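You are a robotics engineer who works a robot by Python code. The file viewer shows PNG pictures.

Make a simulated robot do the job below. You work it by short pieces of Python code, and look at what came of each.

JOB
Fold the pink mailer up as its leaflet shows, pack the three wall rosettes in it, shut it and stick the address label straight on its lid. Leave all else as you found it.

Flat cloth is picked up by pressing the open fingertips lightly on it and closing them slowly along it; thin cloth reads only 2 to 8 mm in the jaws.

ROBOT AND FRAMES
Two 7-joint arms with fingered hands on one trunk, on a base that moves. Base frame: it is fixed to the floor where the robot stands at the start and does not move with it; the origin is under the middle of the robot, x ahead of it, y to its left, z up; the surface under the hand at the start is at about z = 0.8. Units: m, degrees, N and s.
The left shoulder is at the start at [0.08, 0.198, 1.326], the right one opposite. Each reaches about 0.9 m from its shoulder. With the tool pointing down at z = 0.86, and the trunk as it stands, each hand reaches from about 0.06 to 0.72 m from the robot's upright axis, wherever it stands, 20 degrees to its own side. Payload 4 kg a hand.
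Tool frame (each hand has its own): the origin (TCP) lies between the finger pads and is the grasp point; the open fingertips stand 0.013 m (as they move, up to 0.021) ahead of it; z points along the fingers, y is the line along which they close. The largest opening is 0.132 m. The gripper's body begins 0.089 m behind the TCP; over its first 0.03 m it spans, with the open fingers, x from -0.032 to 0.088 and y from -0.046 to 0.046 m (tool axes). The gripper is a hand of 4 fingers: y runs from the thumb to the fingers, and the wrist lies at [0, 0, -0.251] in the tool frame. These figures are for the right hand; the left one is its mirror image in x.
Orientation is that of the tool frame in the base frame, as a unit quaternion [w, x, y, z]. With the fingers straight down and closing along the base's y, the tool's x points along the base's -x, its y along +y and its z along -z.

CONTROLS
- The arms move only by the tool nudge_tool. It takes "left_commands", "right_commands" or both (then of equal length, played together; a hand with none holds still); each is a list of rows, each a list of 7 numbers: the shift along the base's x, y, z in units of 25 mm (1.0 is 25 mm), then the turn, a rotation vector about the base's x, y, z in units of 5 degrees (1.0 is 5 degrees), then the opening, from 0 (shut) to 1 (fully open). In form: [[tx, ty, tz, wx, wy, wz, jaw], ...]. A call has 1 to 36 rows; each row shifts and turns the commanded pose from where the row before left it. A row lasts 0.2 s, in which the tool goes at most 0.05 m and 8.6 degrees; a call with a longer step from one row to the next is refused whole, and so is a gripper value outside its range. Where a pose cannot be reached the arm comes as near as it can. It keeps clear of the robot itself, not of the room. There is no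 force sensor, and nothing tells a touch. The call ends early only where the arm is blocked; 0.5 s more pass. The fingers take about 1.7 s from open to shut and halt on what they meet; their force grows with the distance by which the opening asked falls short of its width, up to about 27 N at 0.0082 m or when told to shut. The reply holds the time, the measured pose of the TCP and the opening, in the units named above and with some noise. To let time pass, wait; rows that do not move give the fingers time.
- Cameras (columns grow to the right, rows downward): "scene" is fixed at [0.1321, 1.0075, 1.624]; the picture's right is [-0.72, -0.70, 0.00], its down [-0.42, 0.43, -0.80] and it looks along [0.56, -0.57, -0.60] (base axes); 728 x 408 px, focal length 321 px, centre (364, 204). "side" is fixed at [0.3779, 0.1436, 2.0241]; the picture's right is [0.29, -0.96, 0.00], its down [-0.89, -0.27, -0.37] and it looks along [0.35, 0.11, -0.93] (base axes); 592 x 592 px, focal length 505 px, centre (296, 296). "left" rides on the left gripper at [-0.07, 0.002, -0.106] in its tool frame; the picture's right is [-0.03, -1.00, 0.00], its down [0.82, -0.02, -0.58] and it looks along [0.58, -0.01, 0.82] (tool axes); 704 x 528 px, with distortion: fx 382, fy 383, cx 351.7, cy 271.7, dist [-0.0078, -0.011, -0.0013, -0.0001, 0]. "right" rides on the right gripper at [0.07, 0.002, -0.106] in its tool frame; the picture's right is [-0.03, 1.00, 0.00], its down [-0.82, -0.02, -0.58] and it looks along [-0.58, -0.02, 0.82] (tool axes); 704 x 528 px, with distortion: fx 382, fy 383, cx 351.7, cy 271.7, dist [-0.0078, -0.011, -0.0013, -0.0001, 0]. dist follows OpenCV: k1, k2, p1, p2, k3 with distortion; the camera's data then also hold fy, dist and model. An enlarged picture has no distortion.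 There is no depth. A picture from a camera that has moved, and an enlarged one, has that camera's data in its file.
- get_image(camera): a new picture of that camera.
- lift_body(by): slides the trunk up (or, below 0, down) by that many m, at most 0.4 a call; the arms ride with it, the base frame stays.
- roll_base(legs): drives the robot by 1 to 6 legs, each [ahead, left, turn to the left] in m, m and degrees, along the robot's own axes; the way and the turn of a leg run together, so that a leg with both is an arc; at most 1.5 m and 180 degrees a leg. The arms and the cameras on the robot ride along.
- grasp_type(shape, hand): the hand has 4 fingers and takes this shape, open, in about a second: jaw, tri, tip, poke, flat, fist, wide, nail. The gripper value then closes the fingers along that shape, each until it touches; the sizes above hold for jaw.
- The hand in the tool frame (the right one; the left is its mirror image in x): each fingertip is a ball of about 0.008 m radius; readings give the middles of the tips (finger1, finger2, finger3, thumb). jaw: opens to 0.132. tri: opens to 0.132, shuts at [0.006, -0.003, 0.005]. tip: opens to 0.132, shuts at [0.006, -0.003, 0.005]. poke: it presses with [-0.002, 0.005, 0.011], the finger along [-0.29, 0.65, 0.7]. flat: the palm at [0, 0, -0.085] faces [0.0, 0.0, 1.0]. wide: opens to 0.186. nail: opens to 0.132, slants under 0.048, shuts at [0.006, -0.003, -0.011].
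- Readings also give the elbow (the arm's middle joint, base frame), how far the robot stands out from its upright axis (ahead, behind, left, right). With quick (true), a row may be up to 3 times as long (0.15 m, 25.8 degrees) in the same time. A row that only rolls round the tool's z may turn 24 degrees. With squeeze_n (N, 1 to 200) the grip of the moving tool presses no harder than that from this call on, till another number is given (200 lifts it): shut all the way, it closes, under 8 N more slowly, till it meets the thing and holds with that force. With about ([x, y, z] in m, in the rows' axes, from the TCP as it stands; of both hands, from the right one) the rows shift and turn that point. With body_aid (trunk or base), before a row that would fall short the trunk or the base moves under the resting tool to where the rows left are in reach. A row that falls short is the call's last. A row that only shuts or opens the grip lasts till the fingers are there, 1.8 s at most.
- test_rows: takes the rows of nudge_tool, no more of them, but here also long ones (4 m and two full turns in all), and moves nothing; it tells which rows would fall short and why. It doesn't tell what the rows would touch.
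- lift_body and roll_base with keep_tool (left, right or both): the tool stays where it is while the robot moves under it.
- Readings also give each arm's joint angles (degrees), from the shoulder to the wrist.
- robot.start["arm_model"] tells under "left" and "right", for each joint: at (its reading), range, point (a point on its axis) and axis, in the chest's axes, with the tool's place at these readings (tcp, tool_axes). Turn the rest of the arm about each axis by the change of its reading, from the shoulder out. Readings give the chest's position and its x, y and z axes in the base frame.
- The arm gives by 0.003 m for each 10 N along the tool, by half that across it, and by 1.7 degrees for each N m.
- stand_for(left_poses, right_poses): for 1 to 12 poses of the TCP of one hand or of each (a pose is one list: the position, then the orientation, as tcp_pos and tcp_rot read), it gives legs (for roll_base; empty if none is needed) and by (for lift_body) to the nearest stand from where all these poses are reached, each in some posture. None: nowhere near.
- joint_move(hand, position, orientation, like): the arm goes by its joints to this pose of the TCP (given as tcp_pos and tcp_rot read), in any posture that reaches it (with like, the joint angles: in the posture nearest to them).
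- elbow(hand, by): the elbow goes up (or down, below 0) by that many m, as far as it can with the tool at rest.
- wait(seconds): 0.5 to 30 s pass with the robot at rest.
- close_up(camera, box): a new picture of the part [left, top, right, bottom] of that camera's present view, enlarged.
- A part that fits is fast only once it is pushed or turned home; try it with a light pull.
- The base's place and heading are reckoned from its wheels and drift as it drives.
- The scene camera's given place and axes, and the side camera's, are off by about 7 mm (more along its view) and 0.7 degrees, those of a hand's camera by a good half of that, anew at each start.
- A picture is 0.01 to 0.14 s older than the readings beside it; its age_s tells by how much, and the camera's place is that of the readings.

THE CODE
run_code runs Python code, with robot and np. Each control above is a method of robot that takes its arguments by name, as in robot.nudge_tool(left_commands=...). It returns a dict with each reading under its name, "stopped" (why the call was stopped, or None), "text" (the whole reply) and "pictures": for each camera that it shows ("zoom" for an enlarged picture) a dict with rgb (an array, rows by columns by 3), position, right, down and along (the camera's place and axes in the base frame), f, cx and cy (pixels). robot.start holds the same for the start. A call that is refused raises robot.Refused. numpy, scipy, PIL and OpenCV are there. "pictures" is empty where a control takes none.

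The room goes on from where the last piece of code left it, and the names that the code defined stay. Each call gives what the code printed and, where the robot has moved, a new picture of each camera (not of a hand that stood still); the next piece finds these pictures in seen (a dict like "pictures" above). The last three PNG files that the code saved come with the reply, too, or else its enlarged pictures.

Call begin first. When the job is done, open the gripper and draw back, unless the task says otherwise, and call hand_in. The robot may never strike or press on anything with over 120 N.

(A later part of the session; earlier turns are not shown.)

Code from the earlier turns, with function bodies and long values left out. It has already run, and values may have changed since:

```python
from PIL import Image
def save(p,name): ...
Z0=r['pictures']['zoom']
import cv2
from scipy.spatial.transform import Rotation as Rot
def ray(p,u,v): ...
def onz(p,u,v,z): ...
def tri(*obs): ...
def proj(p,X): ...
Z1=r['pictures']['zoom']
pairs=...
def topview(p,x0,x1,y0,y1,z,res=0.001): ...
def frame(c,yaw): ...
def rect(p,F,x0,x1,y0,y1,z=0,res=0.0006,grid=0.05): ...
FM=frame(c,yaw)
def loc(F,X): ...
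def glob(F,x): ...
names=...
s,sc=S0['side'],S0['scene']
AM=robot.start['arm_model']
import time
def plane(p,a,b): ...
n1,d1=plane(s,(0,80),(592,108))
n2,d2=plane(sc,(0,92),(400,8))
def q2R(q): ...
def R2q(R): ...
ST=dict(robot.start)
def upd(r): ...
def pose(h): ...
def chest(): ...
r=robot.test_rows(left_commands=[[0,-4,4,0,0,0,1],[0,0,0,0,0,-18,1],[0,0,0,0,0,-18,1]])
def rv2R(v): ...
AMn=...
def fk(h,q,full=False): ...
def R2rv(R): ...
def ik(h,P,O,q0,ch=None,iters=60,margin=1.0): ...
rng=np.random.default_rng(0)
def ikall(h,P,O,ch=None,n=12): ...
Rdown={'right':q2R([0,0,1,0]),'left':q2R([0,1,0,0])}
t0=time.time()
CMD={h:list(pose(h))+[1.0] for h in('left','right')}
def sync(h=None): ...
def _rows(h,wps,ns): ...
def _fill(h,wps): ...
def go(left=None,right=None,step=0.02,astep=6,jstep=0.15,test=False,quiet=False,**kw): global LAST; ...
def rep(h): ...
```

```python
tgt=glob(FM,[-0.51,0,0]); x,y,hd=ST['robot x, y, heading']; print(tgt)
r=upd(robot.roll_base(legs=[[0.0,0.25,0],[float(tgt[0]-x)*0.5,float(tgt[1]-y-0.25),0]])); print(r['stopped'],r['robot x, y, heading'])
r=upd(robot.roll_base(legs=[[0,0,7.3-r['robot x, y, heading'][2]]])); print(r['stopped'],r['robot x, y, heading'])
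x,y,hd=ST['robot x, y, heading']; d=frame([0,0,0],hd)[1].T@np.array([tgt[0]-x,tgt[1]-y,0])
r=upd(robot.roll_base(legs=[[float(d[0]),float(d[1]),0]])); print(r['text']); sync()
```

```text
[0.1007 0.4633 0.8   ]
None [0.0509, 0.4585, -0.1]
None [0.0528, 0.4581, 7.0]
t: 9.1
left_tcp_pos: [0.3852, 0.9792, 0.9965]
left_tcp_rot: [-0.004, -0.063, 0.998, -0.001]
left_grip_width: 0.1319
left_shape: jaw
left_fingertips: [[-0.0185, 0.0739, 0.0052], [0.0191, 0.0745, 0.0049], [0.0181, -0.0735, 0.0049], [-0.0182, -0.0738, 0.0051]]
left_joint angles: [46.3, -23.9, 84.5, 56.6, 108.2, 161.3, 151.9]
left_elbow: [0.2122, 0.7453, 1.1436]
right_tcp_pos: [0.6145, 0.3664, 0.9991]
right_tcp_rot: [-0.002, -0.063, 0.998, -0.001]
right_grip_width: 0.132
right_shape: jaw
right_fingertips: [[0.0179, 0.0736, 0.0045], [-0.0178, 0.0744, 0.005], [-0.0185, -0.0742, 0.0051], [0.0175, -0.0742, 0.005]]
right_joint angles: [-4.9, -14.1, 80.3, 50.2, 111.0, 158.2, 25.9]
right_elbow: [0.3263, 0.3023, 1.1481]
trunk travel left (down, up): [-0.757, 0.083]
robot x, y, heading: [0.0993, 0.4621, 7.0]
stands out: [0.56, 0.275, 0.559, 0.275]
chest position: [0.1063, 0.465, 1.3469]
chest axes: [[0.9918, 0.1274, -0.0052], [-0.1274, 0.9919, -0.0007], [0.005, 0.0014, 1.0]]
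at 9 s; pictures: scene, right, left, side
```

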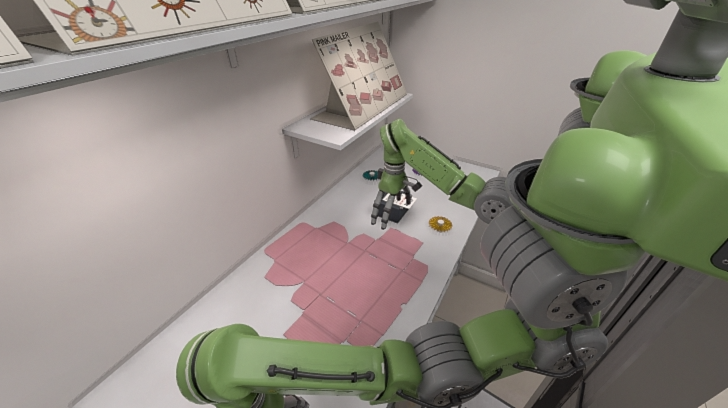

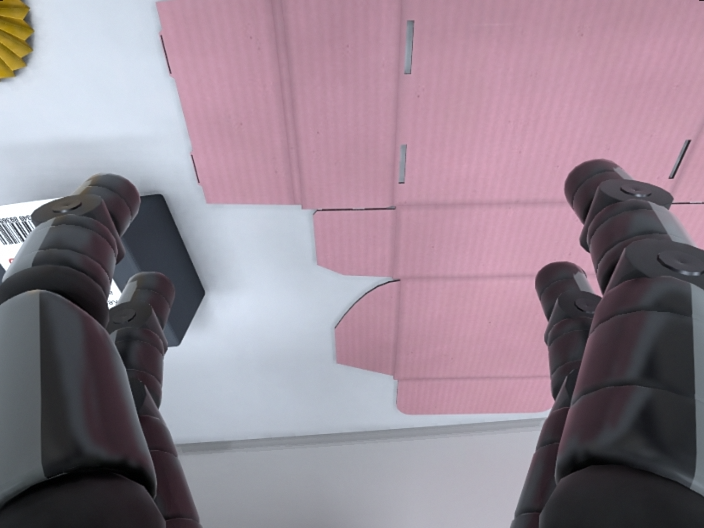

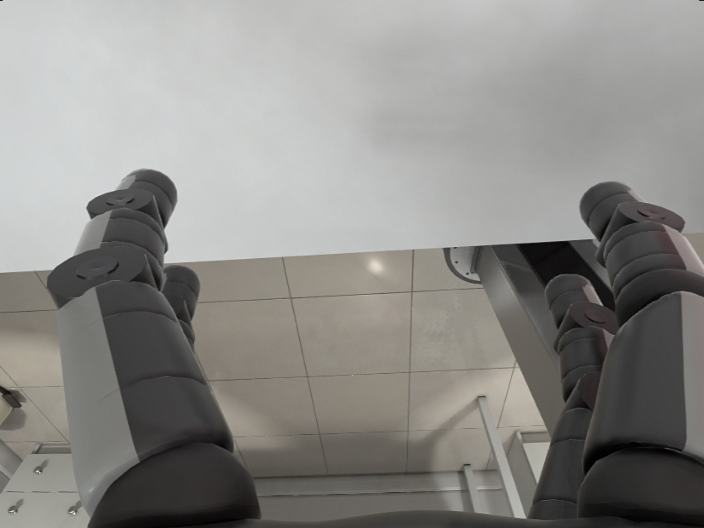

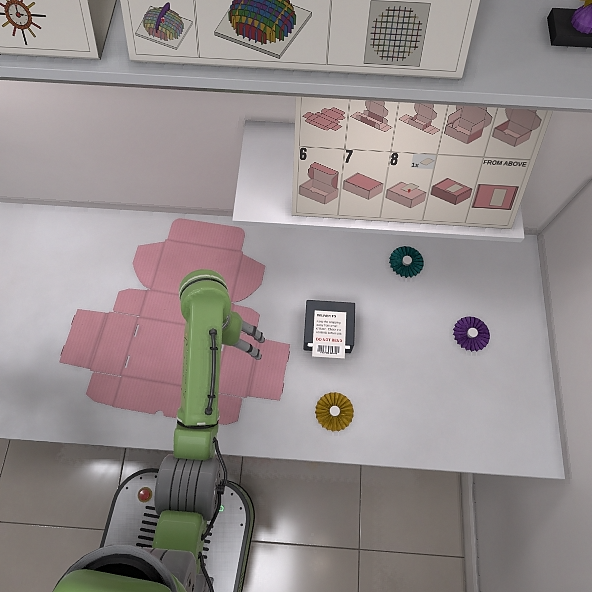

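```python
def Rx(a): return rv2R(np.array([np.radians(a),0,0]))
def Ry(a): return rv2R(np.array([0,np.radians(a),0]))
def Rz(a): return rv2R(np.array([0,0,np.radians(a)]))
def Pm(x,y,z): return glob(FM,np.array([x,y,z])/1000.)
def Om(h,yaw=0,rx=0,ry=0): return FM[1]@Rx(rx)@Ry(ry)@Rz(yaw)@Rdown[h]
print(loc(FM,pose('left')[0]))
go(left=[(Pm(-100,380,190),Om('left',180)),(Pm(-40,250,180),Om('left',90)),(Pm(-20,150,180),Om('left',0))],test=True)
go(left=[(Pm(-100,380,190),Om('left',180)),(Pm(-40,250,180),Om('left',-90)),(Pm(-20,150,180),Om('left',0))],test=True)
```

```text
[-0.1624  0.4757  0.1965]
every row is in reach
left fingertips at the last pose, as now bent (base frame): [[0.555, 0.597, 0.978], [0.591, 0.601, 0.978], [0.572, 0.748, 0.978], [0.536, 0.743, 0.978]]
left hand would fall short: row 2, 3 (row 2: joint 6, 7 at its end (1 is at the shoulder); short by 0.136 m and 86.0 degrees; another posture of the arm reaches the last pose; with body_aid the robot looks for a place from which the rows are in reach)
left fingertips at the last pose, as now bent (base frame): [[0.555, 0.597, 0.978], [0.591, 0.601, 0.978], [0.572, 0.748, 0.978], [0.536, 0.743, 0.978]]
at 9 s; pictures: scene, side
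```

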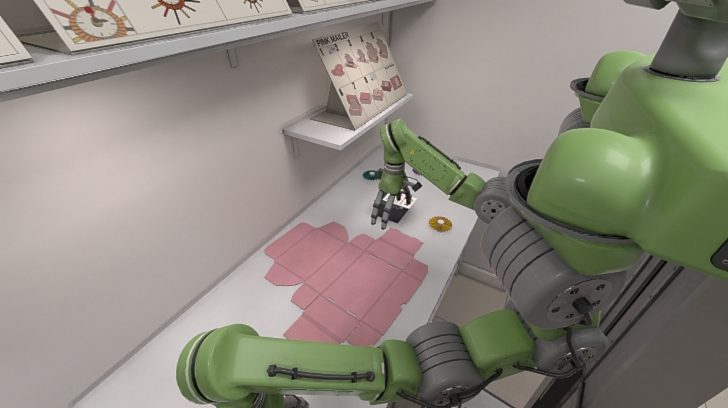

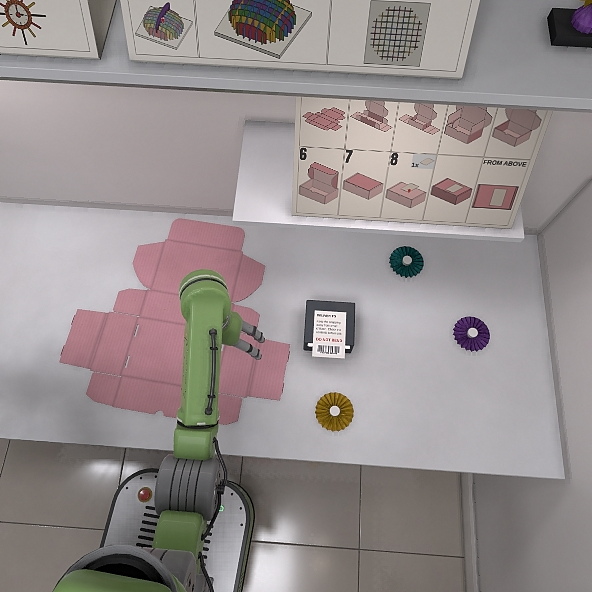

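```python
go(left=[(Pm(-100,380,190),Om('left',180)),(Pm(-40,250,180),Om('left',90)),(Pm(-20,150,180),Om('left',0))],step=0.03,astep=8)
def snap(cam):
    r=robot.get_image(camera=cam); upd(r); p=r['pictures'][cam]; return p
CAL={'left':[],'right':[]}
def calshot(h):
    p=dict(snap(h)); p['tcp']=pose(h); CAL[h].append(p)
go(right=[(Pm(-20,-260,170),Om('right'))])
for (x,y,z,yaw,ry) in [(-20,60,170,0,0),(-70,40,80,0,0),(-20,110,60,-40,0),(-40,40,120,30,15),(-120,120,100,-20,-15)]:
    go(left=[(Pm(x,y,z),Om('left',yaw,0,ry))],step=0.03); robot.wait(seconds=0.5); calshot('left')
go(left=[(Pm(-20,260,170),Om('left'))],step=0.03)
for (x,y,z,yaw,ry) in [(-20,-60,170,0,0),(-70,-40,80,0,0),(-20,-110,60,40,0),(-40,-40,120,-30,15),(-120,-120,100,20,-15)]:
    go(right=[(Pm(x,y,z),Om('right',yaw,0,ry))],step=0.03); robot.wait(seconds=0.5); calshot('right')
def tile(ims,nc,s=1.0):
    ims=[np.asarray(i).astype(np.uint8) for i in ims]
    H=max(i.shape[0] for i in ims);W=max(i.shape[1] for i in ims); nr=-(-len(ims)//nc)
    o=np.zeros((H*nr,W*nc,3),np.uint8)
    for k,i in enumerate(ims): o[k//nc*H:k//nc*H+i.shape[0],k%nc*W:k%nc*W+i.shape[1]]=i
    return Image.fromarray(cv2.resize(o,None,fx=s,fy=s,interpolation=cv2.INTER_AREA))
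tile([rect(p,FM,-0.18,0.2,-0.2,0.2,res=0.001) for p in CAL['left']+CAL['right']],4,0.9).save('a.png')
```

```text
left M: [-25.  150.3 182.5] err [-5.   0.3  2.5] aerr [-0.2  0.4  0.1] w 0.1319 q [ -7 -20  89  42 121 147  37]
right M: [ -25.3 -259.4  172.3] err [-5.3  0.6  2.3] aerr [0.  0.1 0.1] w 0.132 q [  9 -17  80  51 117 152  18]
left M: [-23.6  57.5 173.9] err [-3.6 -2.5  3.9] aerr [-0.2  0.4  0.1] w 0.1319 q [-19 -12  80  45 119 149  48]
left M: [-75.   40.7  83.6] err [-5.   0.7  3.6] aerr [-0.2  0.4  0.1] w 0.1319 q [-24 -20  64  62 130 136  63]
left M: [-26.5 108.2  63. ] err [-6.5 -1.8  3. ] aerr [ 0.1  0.6 -0.2] w 0.1319 q [-12 -14  64  52 134 128  16]
left M: [-44.1  36.3 123.4] err [-4.1 -3.7  3.4] aerr [-0.1  0.3  0.2] w 0.1319 q [-19   1  67  32 122 152  77]
left M: [-123.   119.5  103. ] err [-3.  -0.5  3. ] aerr [0.  0.5 0.1] w 0.1319 q [-18 -53  71  87 139 112  50]
left M: [-22.7 257.7 170.6] err [-2.7 -2.3  0.6] aerr [-0.1  0.5  0.2] w 0.1319 q [  8 -18  85  45 122 146  24]
right M: [-20.6 -62.2 174.8] err [-0.6 -2.2  4.8] aerr [-0.1  0.1  0.1] w 0.132 q [-18  -9  71  53 116 153  44]
right M: [-71.  -41.6  81.6] err [-1.  -1.6  1.6] aerr [-0.  -0.2  0.1] w 0.132 q [-24 -14  52  70 127 138  61]
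right M: [ -25.9 -112.9   62.4] err [-5.9 -2.9  2.4] aerr [-0.   0.1  0.3] w 0.132 q [-12 -10  53  62 132 131  14]
right M: [-44.2 -42.6 121.7] err [-4.2 -2.6  1.7] aerr [-0.4 -0.2 -0. ] w 0.132 q [-19   3  57  44 113 162  69]
right M: [-124.9 -122.   101.8] err [-4.9 -2.   1.8] aerr [-0.3 -0.2  0.1] w 0.132 q [-18 -42  54 100 135 119  46]
at 47 s; pictures: scene, right, left, side, a.png
```

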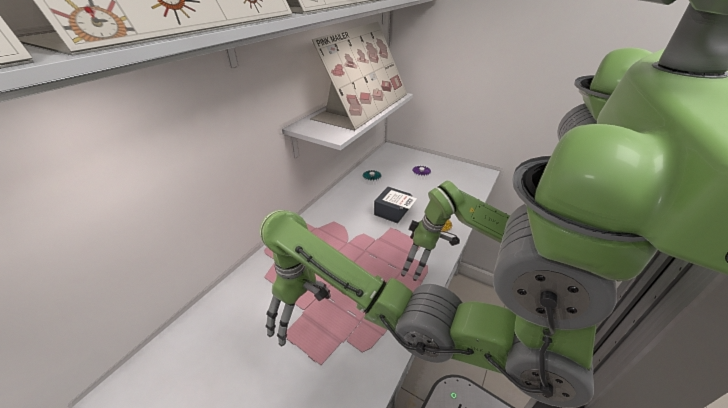

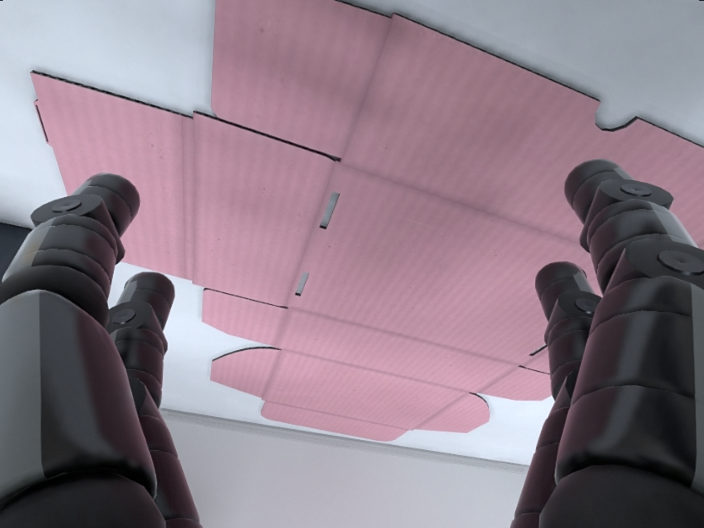

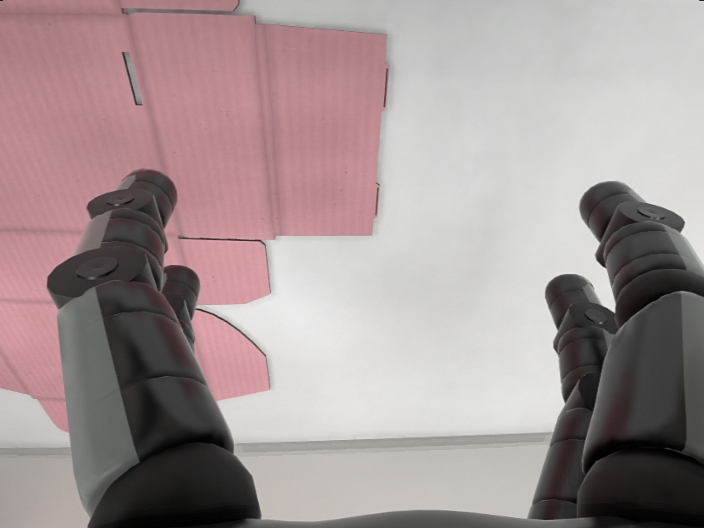

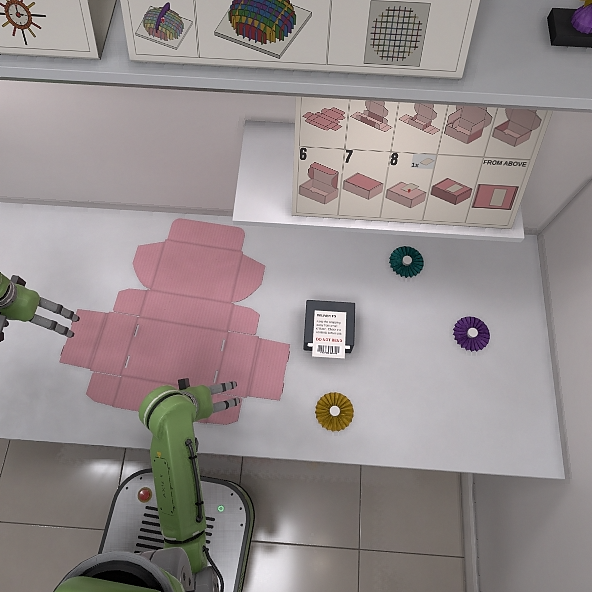

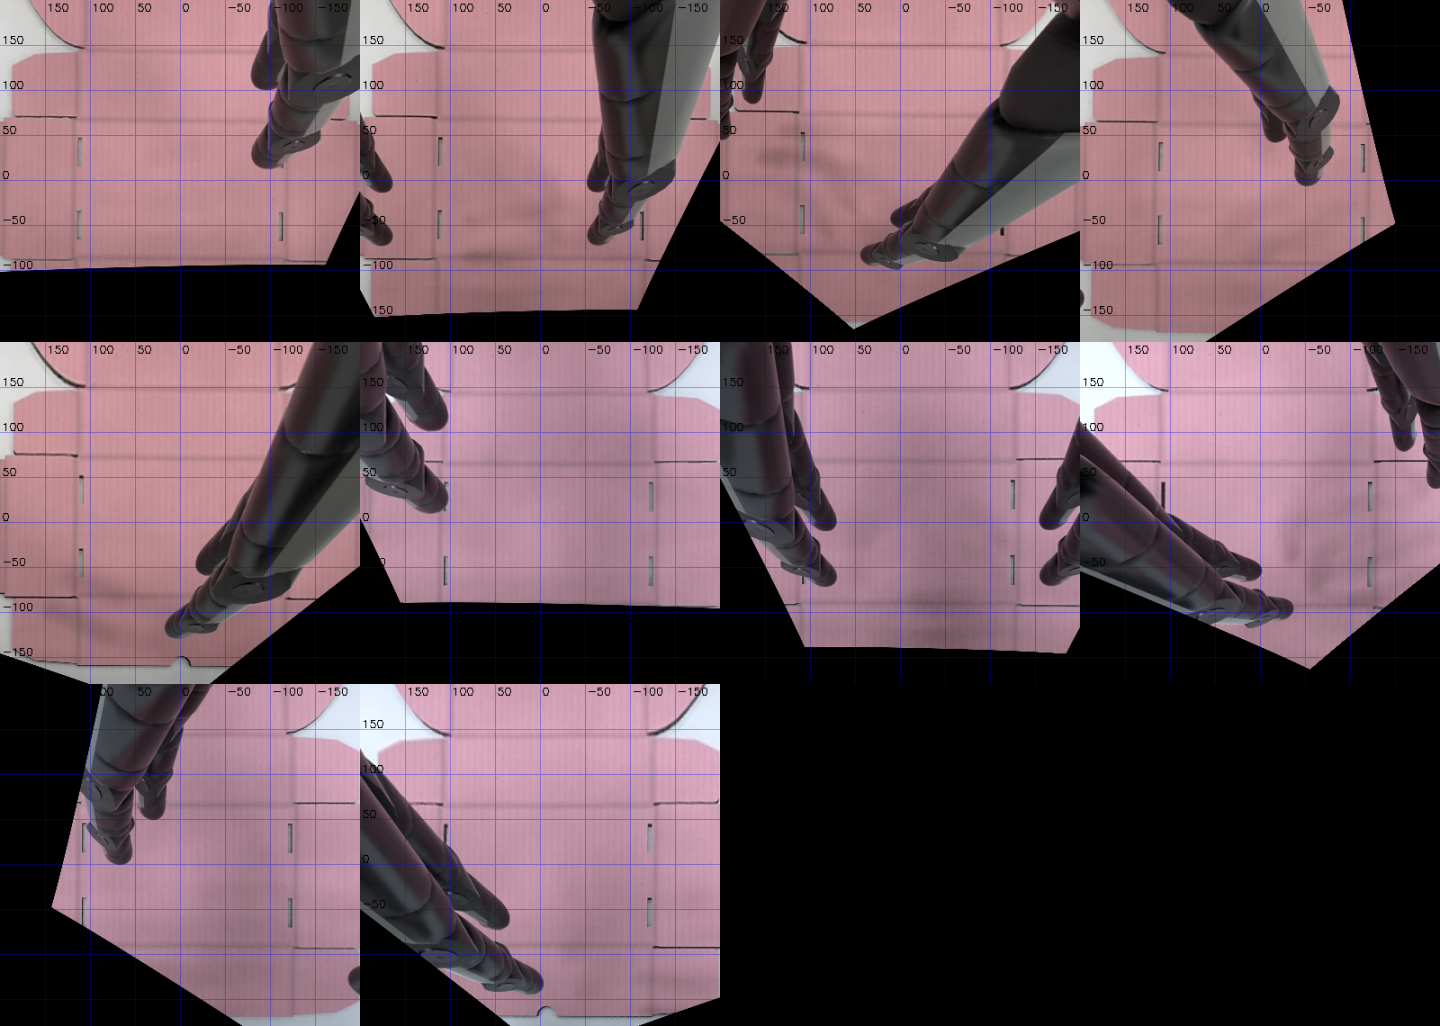

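```python
from scipy.optimize import least_squares
def pink(im):
    f=im.astype(np.float32); v=(f[...,0]-f[...,1])/(f.sum(-1)/3+25)
    return np.clip(v/0.2,0,1)*np.clip((f[...,0]-70)/40,0,1)
feat=[(40,113),(-40,113),(40,-112),(-40,-112),(156,115),(156,-115),(78,192),(78,-192),(-78,192),(-78,-192),(-150,0),(71,278),(71,-278),(-71,278),(-71,-278),(302,105),(302,-105),(-140,180),(-140,-180),(140,180),(140,-180)]
res=0.0005
def match(p,fx,fy,hw=0.024,sr=0.02):
    T=pink(rect(Z0,FM,fx-hw,fx+hw,fy-hw,fy+hw,res=res,grid=0))
    im=rect(p,FM,fx-hw-sr,fx+hw+sr,fy-hw-sr,fy+hw+sr,res=res,grid=0); I=pink(im)
    T=cv2.GaussianBlur(T,(0,0),1.5);I=cv2.GaussianBlur(I,(0,0),1.5)
    m=cv2.matchTemplate(I,T,cv2.TM_CCOEFF_NORMED); _,sc_,_,(u,v)=cv2.minMaxLoc(m)
    sub=im[v:v+T.shape[0],u:u+T.shape[1]]; dark=(sub.max(-1)<75).mean()
    return sc_,dark,np.array([fx+sr-v*res,fy+sr-u*res,0])
OBS=[]
for h in CAL:
    for i,p in enumerate(CAL[h]):
        for k,(fx,fy) in enumerate(feat):
            X=Pm(fx,fy,0); uv=proj(p,X)[0]
            if not(15<uv[0]<690 and 15<uv[1]<510): continue
            sc_,dk,x=match(p,fx/1000,fy/1000)
            if sc_>0.75 and dk<0.08: OBS.append((h,i,k,proj(p,glob(FM,x))[0]))
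print(len(OBS))
def corr(p,c):
    Rc=np.array([p['right'],p['down'],p['along']]).T; Rc=Rot.from_matrix(Rc).as_matrix()
    R2=Rc@rv2R(np.array(c[3:6])); q=dict(p); q['position']=np.array(p['position'])+Rc@np.array(c[:3]); q['right'],q['down'],q['along']=R2.T
    return q
def resid(x):
    C={'left':x[0:6],'right':x[6:12]}; F=frame(FM[0]+x[12:15],yaw0+x[15]); out=[]
    for h,i,k,uv in OBS:
        X=glob(F,np.array([feat[k][0],feat[k][1],0])/1000*x[16])
        out+=list(proj(corr(CAL[h][i],C[h]),X)[0]-uv)
    out+=list(x[0:3]/0.004)+list(x[3:6]/0.008)+list(x[6:9]/0.004)+list(x[9:12]/0.008)+[(x[16]-1)/0.01]
    return np.array(out)
yaw0=np.degrees(np.arctan2(FM[1][1,0],FM[1][0,0]))
x0=np.zeros(17);x0[16]=1
sol=least_squares(resid,x0,loss='soft_l1',x_scale=np.r_[[.004]*3,[.008]*3,[.004]*3,[.008]*3,[.004]*3,1,.01])
print(sol.x[:3]*1000,np.degrees(sol.x[3:6]),sol.x[6:9]*1000,np.degrees(sol.x[9:12]),sol.x[12:15]*1000,sol.x[15:],sep='\n')
e=resid(sol.x)[:2*len(OBS)].reshape(-1,2); print(np.sqrt((e**2).mean()))
for h in CAL:
    for i in range(5):
        idx=[n for n,o in enumerate(OBS) if o[0]==h and o[1]==i]; print(h,i,len(idx),e[idx].mean(0),e[idx].std(0))
upd(robot.wait(seconds=1)); rep('left');rep('right'); print(ST['chest position'],ST['chest axes'])
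upd(robot.wait(seconds=1)); rep('left');rep('right'); print(ST['chest position'],ST['chest axes'])
```

```text
69
[-8.6136  0.1934 -2.6784]
[-0.1026 -0.3161  0.1013]
[-0.9406  0.2986  2.9079]
[-0.2132 -0.1484  0.4549]
[ -9.6963 -13.0137   2.5877]
[-0.7393  0.9951]
1.2813101351627152
left 0 8 [-0.0851 -0.1922] [0.5053 0.3178]
left 1 4 [ 0.2887 -0.7956] [0.642 0.168]
left 2 3 [-0.355  0.224] [0.3236 0.6417]
left 3 8 [-0.1408  0.1269] [0.4365 0.2384]
left 4 11 [0.2462 0.2387] [0.4516 0.4184]
right 0 8 [-0.1158 -0.4466] [0.527  0.4329]
right 1 6 [ 3.5226 -0.829 ] [4.2833 0.5256]
right 2 4 [-0.4679 -0.0042] [0.4818 0.3003]
right 3 6 [-0.2264  0.5155] [0.6589 0.3245]
right 4 11 [-0.1772  0.3748] [0.4522 0.3981]
left M: [-24.5 257.1 170. ] err [-4.5 -2.9 -0. ] aerr [-0.1  0.5  0.2] w 0.1319 q [  8 -17  78  50 121 146  23]
right M: [-125.3 -122.1  101.8] err [-5.3 -2.1  1.8] aerr [-0.2 -0.1  0. ] w 0.132 q [-18 -43  54 100 135 119  46]
[0.099, 0.4621, 1.3509] [[0.9918, 0.1276, -0.0014], [-0.1276, 0.9918, -0.0002], [0.0014, 0.0004, 1.0]]
left M: [-24.6 257.1 170. ] err [-4.6 -2.9 -0. ] aerr [-0.1  0.5  0.2] w 0.1319 q [  8 -17  78  50 121 146  23]
right M: [-125.4 -122.1  101.9] err [-5.4 -2.1  1.9] aerr [-0.2 -0.1  0. ] w 0.132 q [-18 -43  54 100 135 119  46]
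[0.0989, 0.462, 1.3509] [[0.9918, 0.1276, -0.0013], [-0.1276, 0.9918, -0.0002], [0.0013, 0.0004, 1.0]]
at 49 s; pictures: scene, side
```

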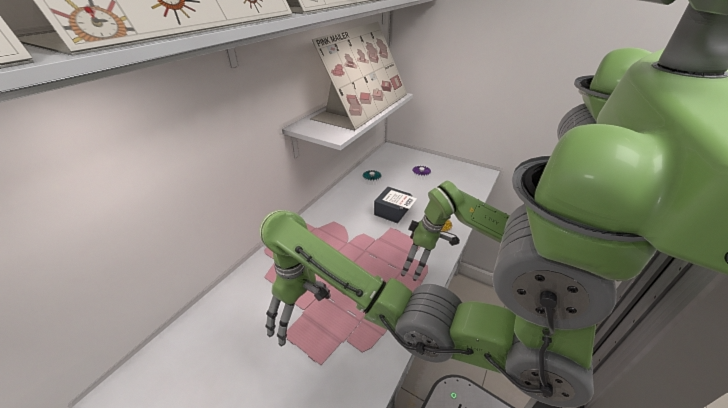

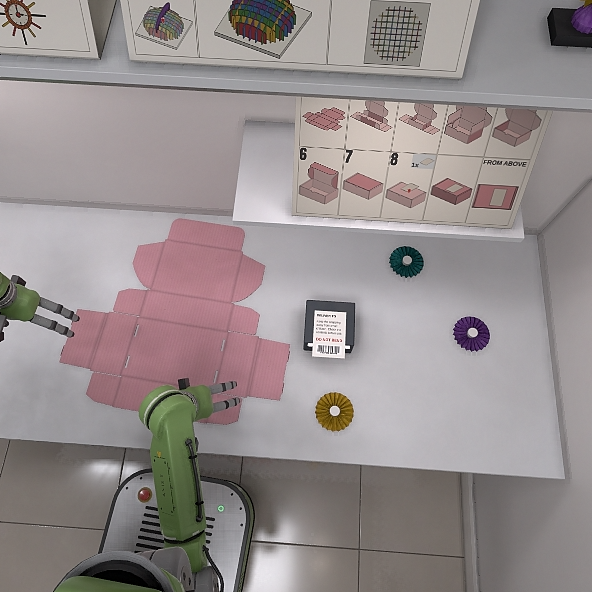

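```python
CC={'left':sol.x[0:6].copy(),'right':sol.x[6:12].copy()}
FMold=FM; SCL=sol.x[16]
Fnew=frame(FM[0]+sol.x[12:15],yaw0+sol.x[15])
# fixed cams
pts_side=[(Z0,uv,loc(FMold,onz(Z0,*uv,0.8))*SCL) for uv in list(names.values())+[a for a,b in pairs]]
pts_scene=[(Z1,b,loc(FMold,onz(Z0,*a,0.8))*SCL) for a,b in pairs]
for nm,pts in(('side',pts_side),('scene',pts_scene)):
    def rs(c): return np.r_[np.concatenate([proj(corr(p,c),glob(Fnew,x))[0]-np.array(uv) for p,uv,x in pts]),c[:3]/0.015,c[3:]/0.015]
    so=least_squares(rs,np.zeros(6),x_scale=0.01,loss='soft_l1'); CC[nm]=so.x; print(nm,so.x,np.abs(so.fun).mean())
FM=frame([Fnew[0][0],Fnew[0][1],0.800],yaw0+sol.x[15]); FM0=FM; print(FM[0],yaw0+sol.x[15])
def snap(cam):
    r=robot.get_image(camera=cam); upd(r); return corr(r['pictures'][cam],CC[cam])
def zoom(cam,box):
    r=robot.close_up(camera=cam,box=[int(b) for b in box]); return corr(r['pictures']['zoom'],CC[cam])
def S(cam): return corr(seen[cam],CC[cam])
def zoomat(cam,X,half,p=None):
    p=p or snap(cam); H,W=np.asarray(p['rgb']).shape[:2]; u,v=proj(p,X)[0]
    hw=min(half*W/H,W/2);hh=min(half,H/2); u=np.clip(u,hw,W-hw);v=np.clip(v,hh,H-hh)
    return zoom(cam,[u-hw,v-hh,u+hw,v+hh])
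sync()
go(left=[(Pm(-20,330,170),Om('left'))],right=[(Pm(0,-20,130),Om('right',-45))]); sync()
ims=[];ims2=[]
for sh,j in [('jaw',1),('jaw',0),('nail',0.36),('nail',0.0),('poke',1),('flat',1),('tip',0.0),('tri',0.0),('fist',1)]:
    upd(robot.grasp_type(shape=sh,hand='right')); CMD['right'][2]=1.0
    if j!=1: go(right=[(None,None,j)],jstep=1,quiet=True)
    print(sh,j,ST['right_grip_width'],ST['right_fingertips'])
    P,O=pose('right'); z=zoomat('scene',P+[0,0,0.05],36); ims.append(np.asarray(z['rgb'])[:,180:548]); ims2.append(snap('right')['rgb'])
tile(ims,5,0.85).save('a.png'); tile(ims2,3,0.6).save('b.png')
```

```text
side [ 0.0035  0.0146 -0.0026 -0.0006  0.005   0.0119] 0.04380213301045689
scene [-0.0052 -0.0087  0.0031 -0.0045  0.0218  0.0141] 0.6389377422195218
[0.5969 0.5149 0.8   ] 6.542670230182601
left M: [-20.2 331.5 169.6] err [-0.2  1.5 -0.4] aerr [ 0.1  0.2 -0.1] w 0.1319 q [ 17 -15  79  47 122 146  14]
right M: [  3.1 -19.7 129.5] err [ 3.1  0.3 -0.5] aerr [ 0.2 -0.2  0.2] w 0.132 q [-22   3  45  65 119 149  96]
jaw 1 0.132 [[0.0179, 0.0736, 0.0045], [-0.0178, 0.0744, 0.005], [-0.0185, -0.0742, 0.0051], [0.0175, -0.0742, 0.005]]
jaw 0 0.0 [[0.0185, 0.0043, 0.0051], [-0.0181, 0.0049, 0.0052], [-0.0175, -0.0046, 0.0047], [0.0175, -0.0064, 0.0047]]
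nail 0.36 0.0473 [[0.0181, 0.0297, -0.0107], [-0.0176, 0.03, -0.0108], [-0.0182, -0.0298, -0.0108], [0.0181, -0.0305, -0.0097]]
nail 0.0 0.0002 [[0.0182, 0.0069, -0.0102], [-0.0178, 0.0067, -0.0095], [-0.0188, -0.0059, -0.0092], [0.0184, -0.0057, -0.01]]
poke 1 0.0002 [[0.0183, 0.0101, -0.0304], [-0.0184, 0.0103, -0.0313], [-0.0184, -0.0094, -0.0303], [0.001, 0.0011, 0.0065]]
flat 1 0.0002 [[0.0179, 0.0182, 0.0144], [-0.0181, 0.0113, 0.0141], [-0.0178, -0.0095, 0.0132], [0.0076, 0.0215, 0.0024]]
tip 0.0 0.0002 [[0.018, 0.0044, 0.0054], [-0.019, 0.0046, 0.0048], [-0.0186, -0.0051, 0.0047], [0.0186, -0.0066, 0.0052]]
tri 0.0 0.0 [[0.0179, 0.0047, 0.0046], [-0.0182, 0.0046, 0.0048], [-0.0181, -0.0055, 0.0047], [0.0186, -0.0051, 0.0033]]
fist 1 0.0 [[0.0177, 0.0012, 0.0077], [-0.0174, 0.0076, 0.0088], [-0.0178, -0.0004, 0.0068], [0.0186, -0.0064, 0.0024]]
at 86 s; pictures: scene, right, left, side, a.png, b.png
```

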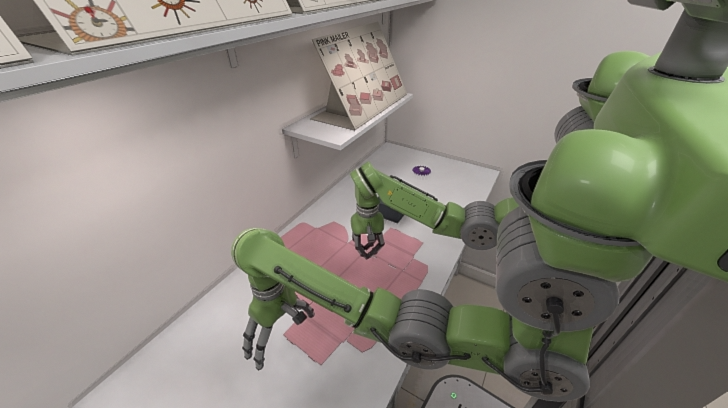

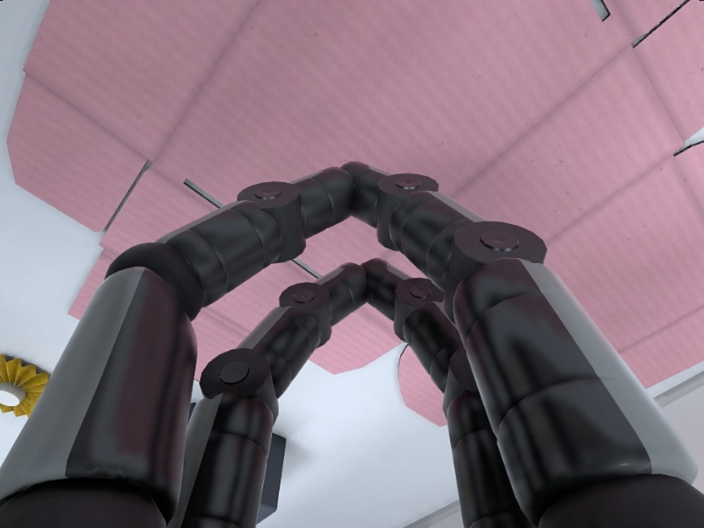

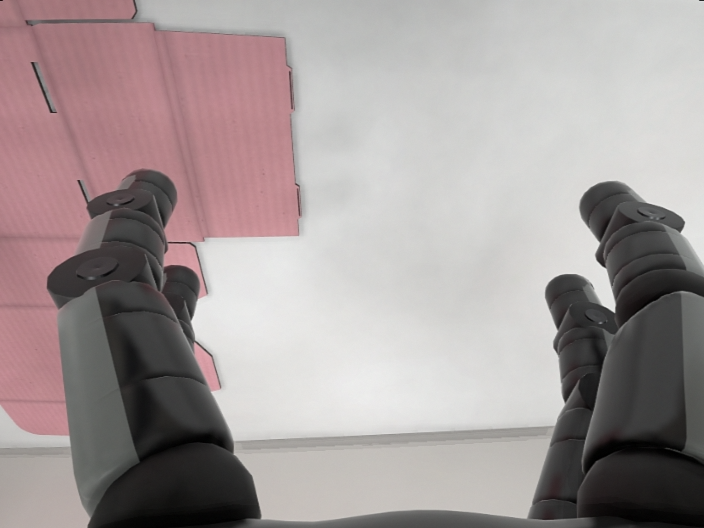

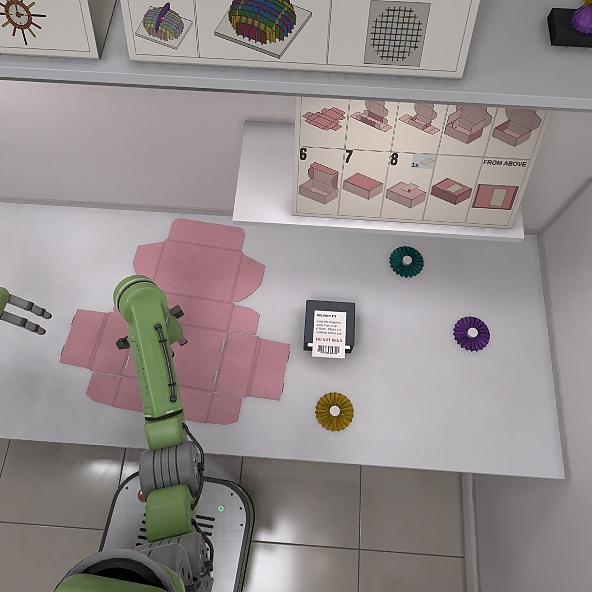

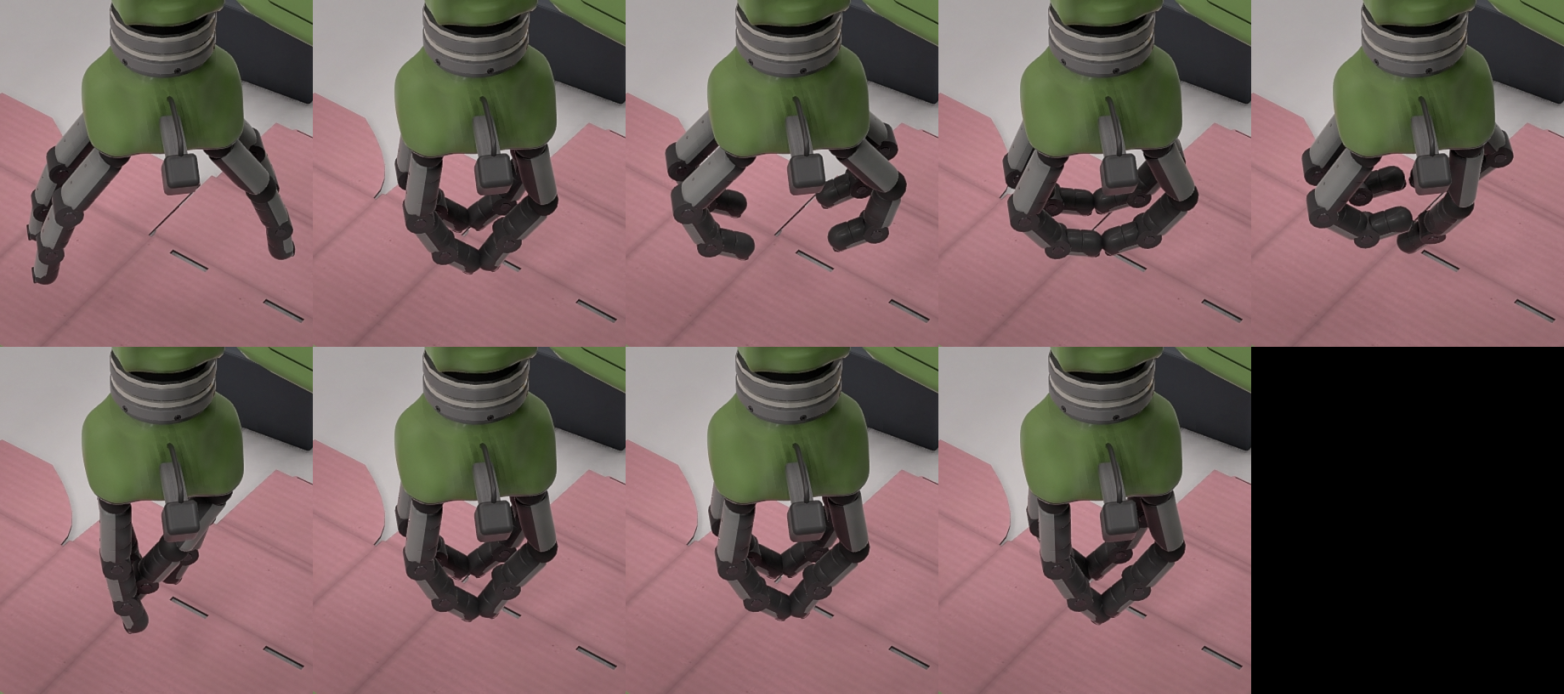

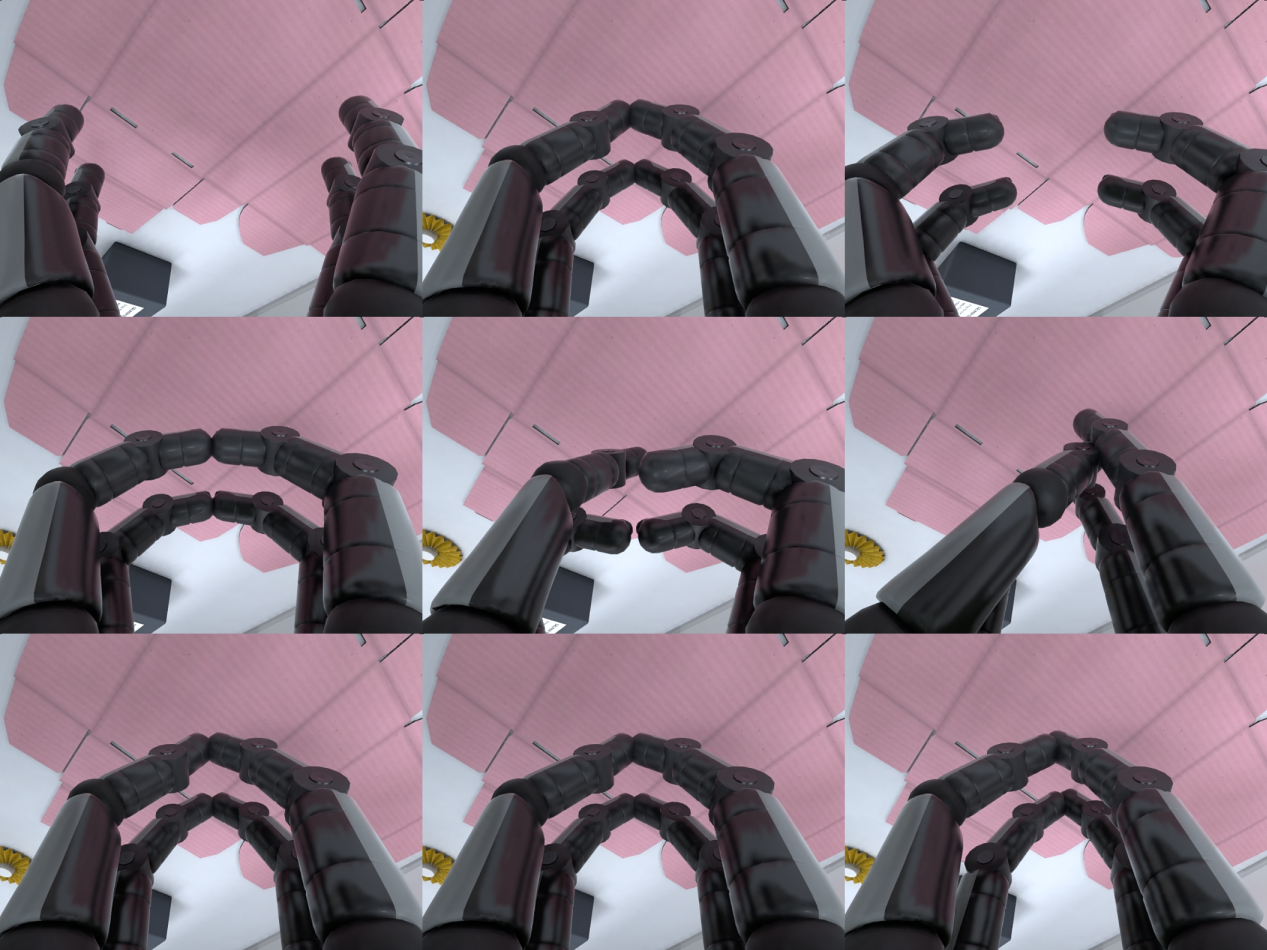

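```python
go(right=[(Pm(0,-20,130),Om('right',0))],quiet=True)
def tool_rect(p,h,x=0.018,res=0.0003,ylim=0.1,z0=-0.09,z1=0.03):
    P,O=pose(h)
    F=(P+O[:,0]*x,np.c_[-O[:,2],O[:,1],np.cross(-O[:,2],O[:,1])])
    return rect(p,F,-z1,-z0,-ylim,ylim,res=res,grid=0.02)
ims=[]
upd(robot.grasp_type(shape='nail',hand='right')); CMD['right'][2]=1.0
for j in (1,0.6,0.36,0.15):
    go(right=[(None,None,j)],jstep=1,quiet=True); robot.wait(seconds=0.5); p=snap('right'); ims.append(tool_rect(p,'right')); print(j,ST['right_grip_width'],ST['right_fingertips'])
    if j==0.36: save(zoom('right',[380,140,560,275]),'b.png')
upd(robot.grasp_type(shape='jaw',hand='right')); CMD['right'][2]=1.0
for j in (1,0.6,0.3,0.0):
    go(right=[(None,None,j)],jstep=1,quiet=True); robot.wait(seconds=0.5); p=snap('right'); ims.append(tool_rect(p,'right')); print(j,ST['right_grip_width'],ST['right_fingertips'])
tile(ims,2,0.9).save('a.png')
```

```text
1 0.1307 [[0.018, 0.073, 0.0069], [-0.0183, 0.074, 0.0048], [-0.018, -0.0732, 0.0057], [0.0191, -0.0737, 0.0047]]
0.6 0.0786 [[0.0179, 0.0479, 0.0045], [-0.0178, 0.0472, 0.0044], [-0.0183, -0.047, 0.0048], [0.0191, -0.0483, 0.0048]]
0.36 0.0483 [[0.0183, 0.0301, -0.0109], [-0.0186, 0.0314, -0.0107], [-0.0181, -0.0306, -0.0111], [0.0189, -0.0324, -0.0115]]
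0.15 0.018 [[0.0176, 0.0179, -0.0099], [-0.0183, 0.0175, -0.0108], [-0.0181, -0.0182, -0.0113], [0.0193, -0.018, -0.0105]]
1 0.1308 [[0.018, 0.0746, 0.0065], [-0.0177, 0.073, 0.0047], [-0.0176, -0.0734, 0.006], [0.0192, -0.0747, 0.0056]]
0.6 0.0781 [[0.0182, 0.046, 0.0045], [-0.0174, 0.0472, 0.005], [-0.0177, -0.0475, 0.0051], [0.0186, -0.0475, 0.0052]]
0.3 0.0387 [[0.0183, 0.0263, 0.0051], [-0.0181, 0.0254, 0.0056], [-0.0186, -0.027, 0.0048], [0.0194, -0.0268, 0.0057]]
0.0 0.0001 [[0.0188, 0.0085, 0.0055], [-0.0176, 0.009, 0.0066], [-0.0181, -0.0064, 0.0061], [0.0194, -0.0068, 0.0064]]
at 105 s; pictures: scene, right, side, b.png, a.png
```

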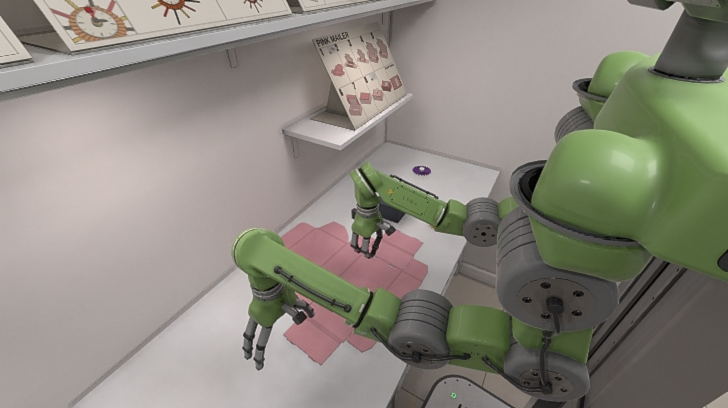

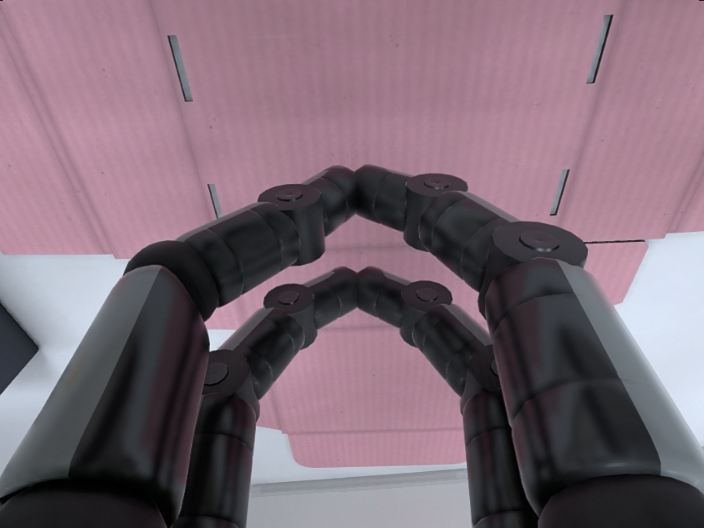

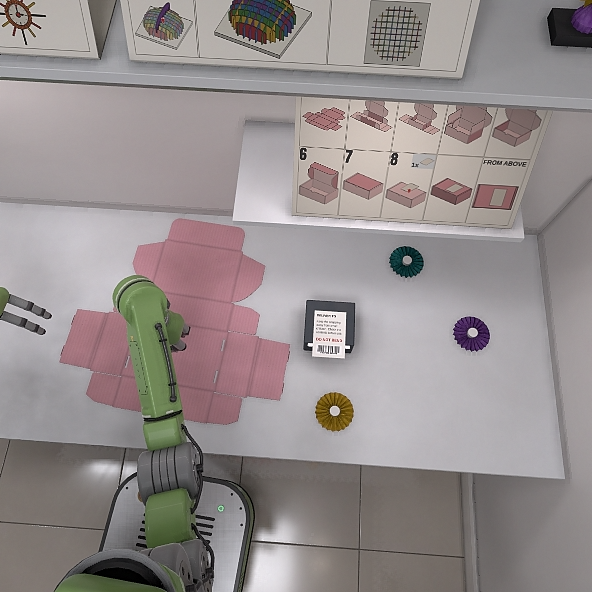

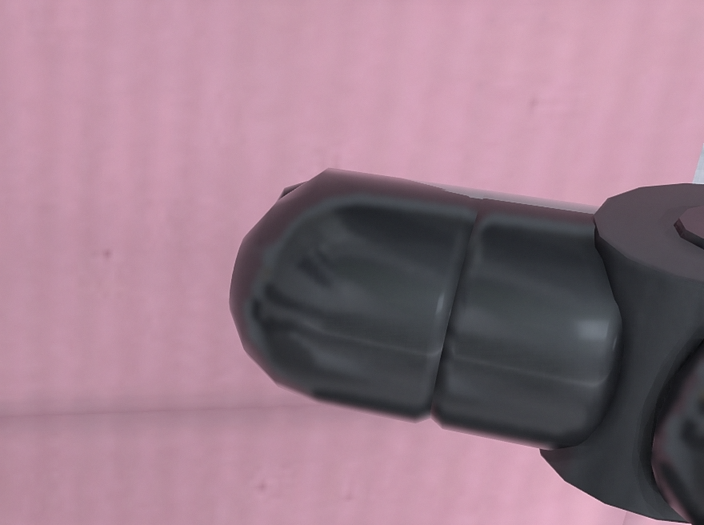

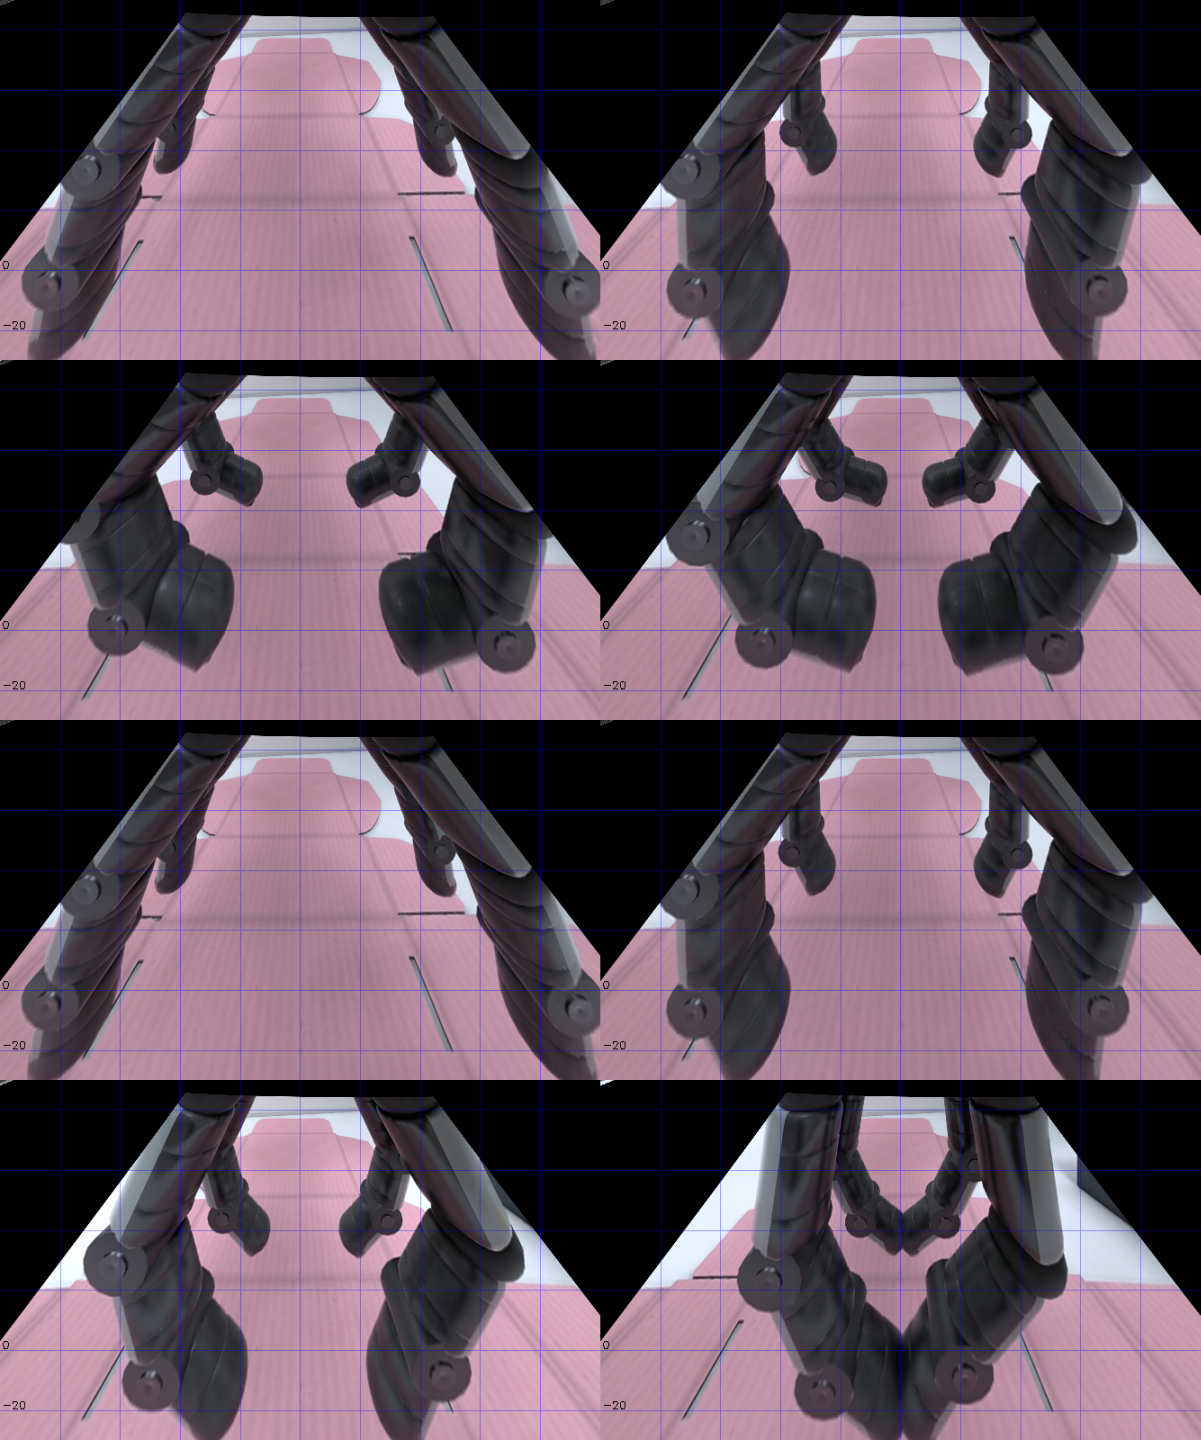

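```python
go(right=[(Pm(0,-190,90),Om('right',0),1)],quiet=True); robot.wait(seconds=0.5)
p=snap('right'); z=zoom('right',[130,0,570,330])
def enh(im):
    g=im.astype(np.float32); b=cv2.GaussianBlur(g,(0,0),25); return np.clip(b+(g-b)*2.5,0,255).astype(np.uint8)
Image.fromarray(enh(rect(z,FM,-0.06,0.10,-0.29,-0.10,z=0.0025,res=0.0002,grid=0.01))).save('a.png')
go(right=[(Pm(-120,-200,30),Om('right',0,0,-30))],quiet=True); robot.wait(seconds=0.5)
save(zoom('right',[150,150,550,450]),'b.png')
Image.fromarray(enh(rect(corr(Z0,CC['side']),FM,-0.16,0.39,-0.2,0.2,z=0.0025,res=0.0005,grid=0.02))).save('c.png')
```

```text
at 111 s; pictures: scene, right, side, a.png, b.png, c.png
```

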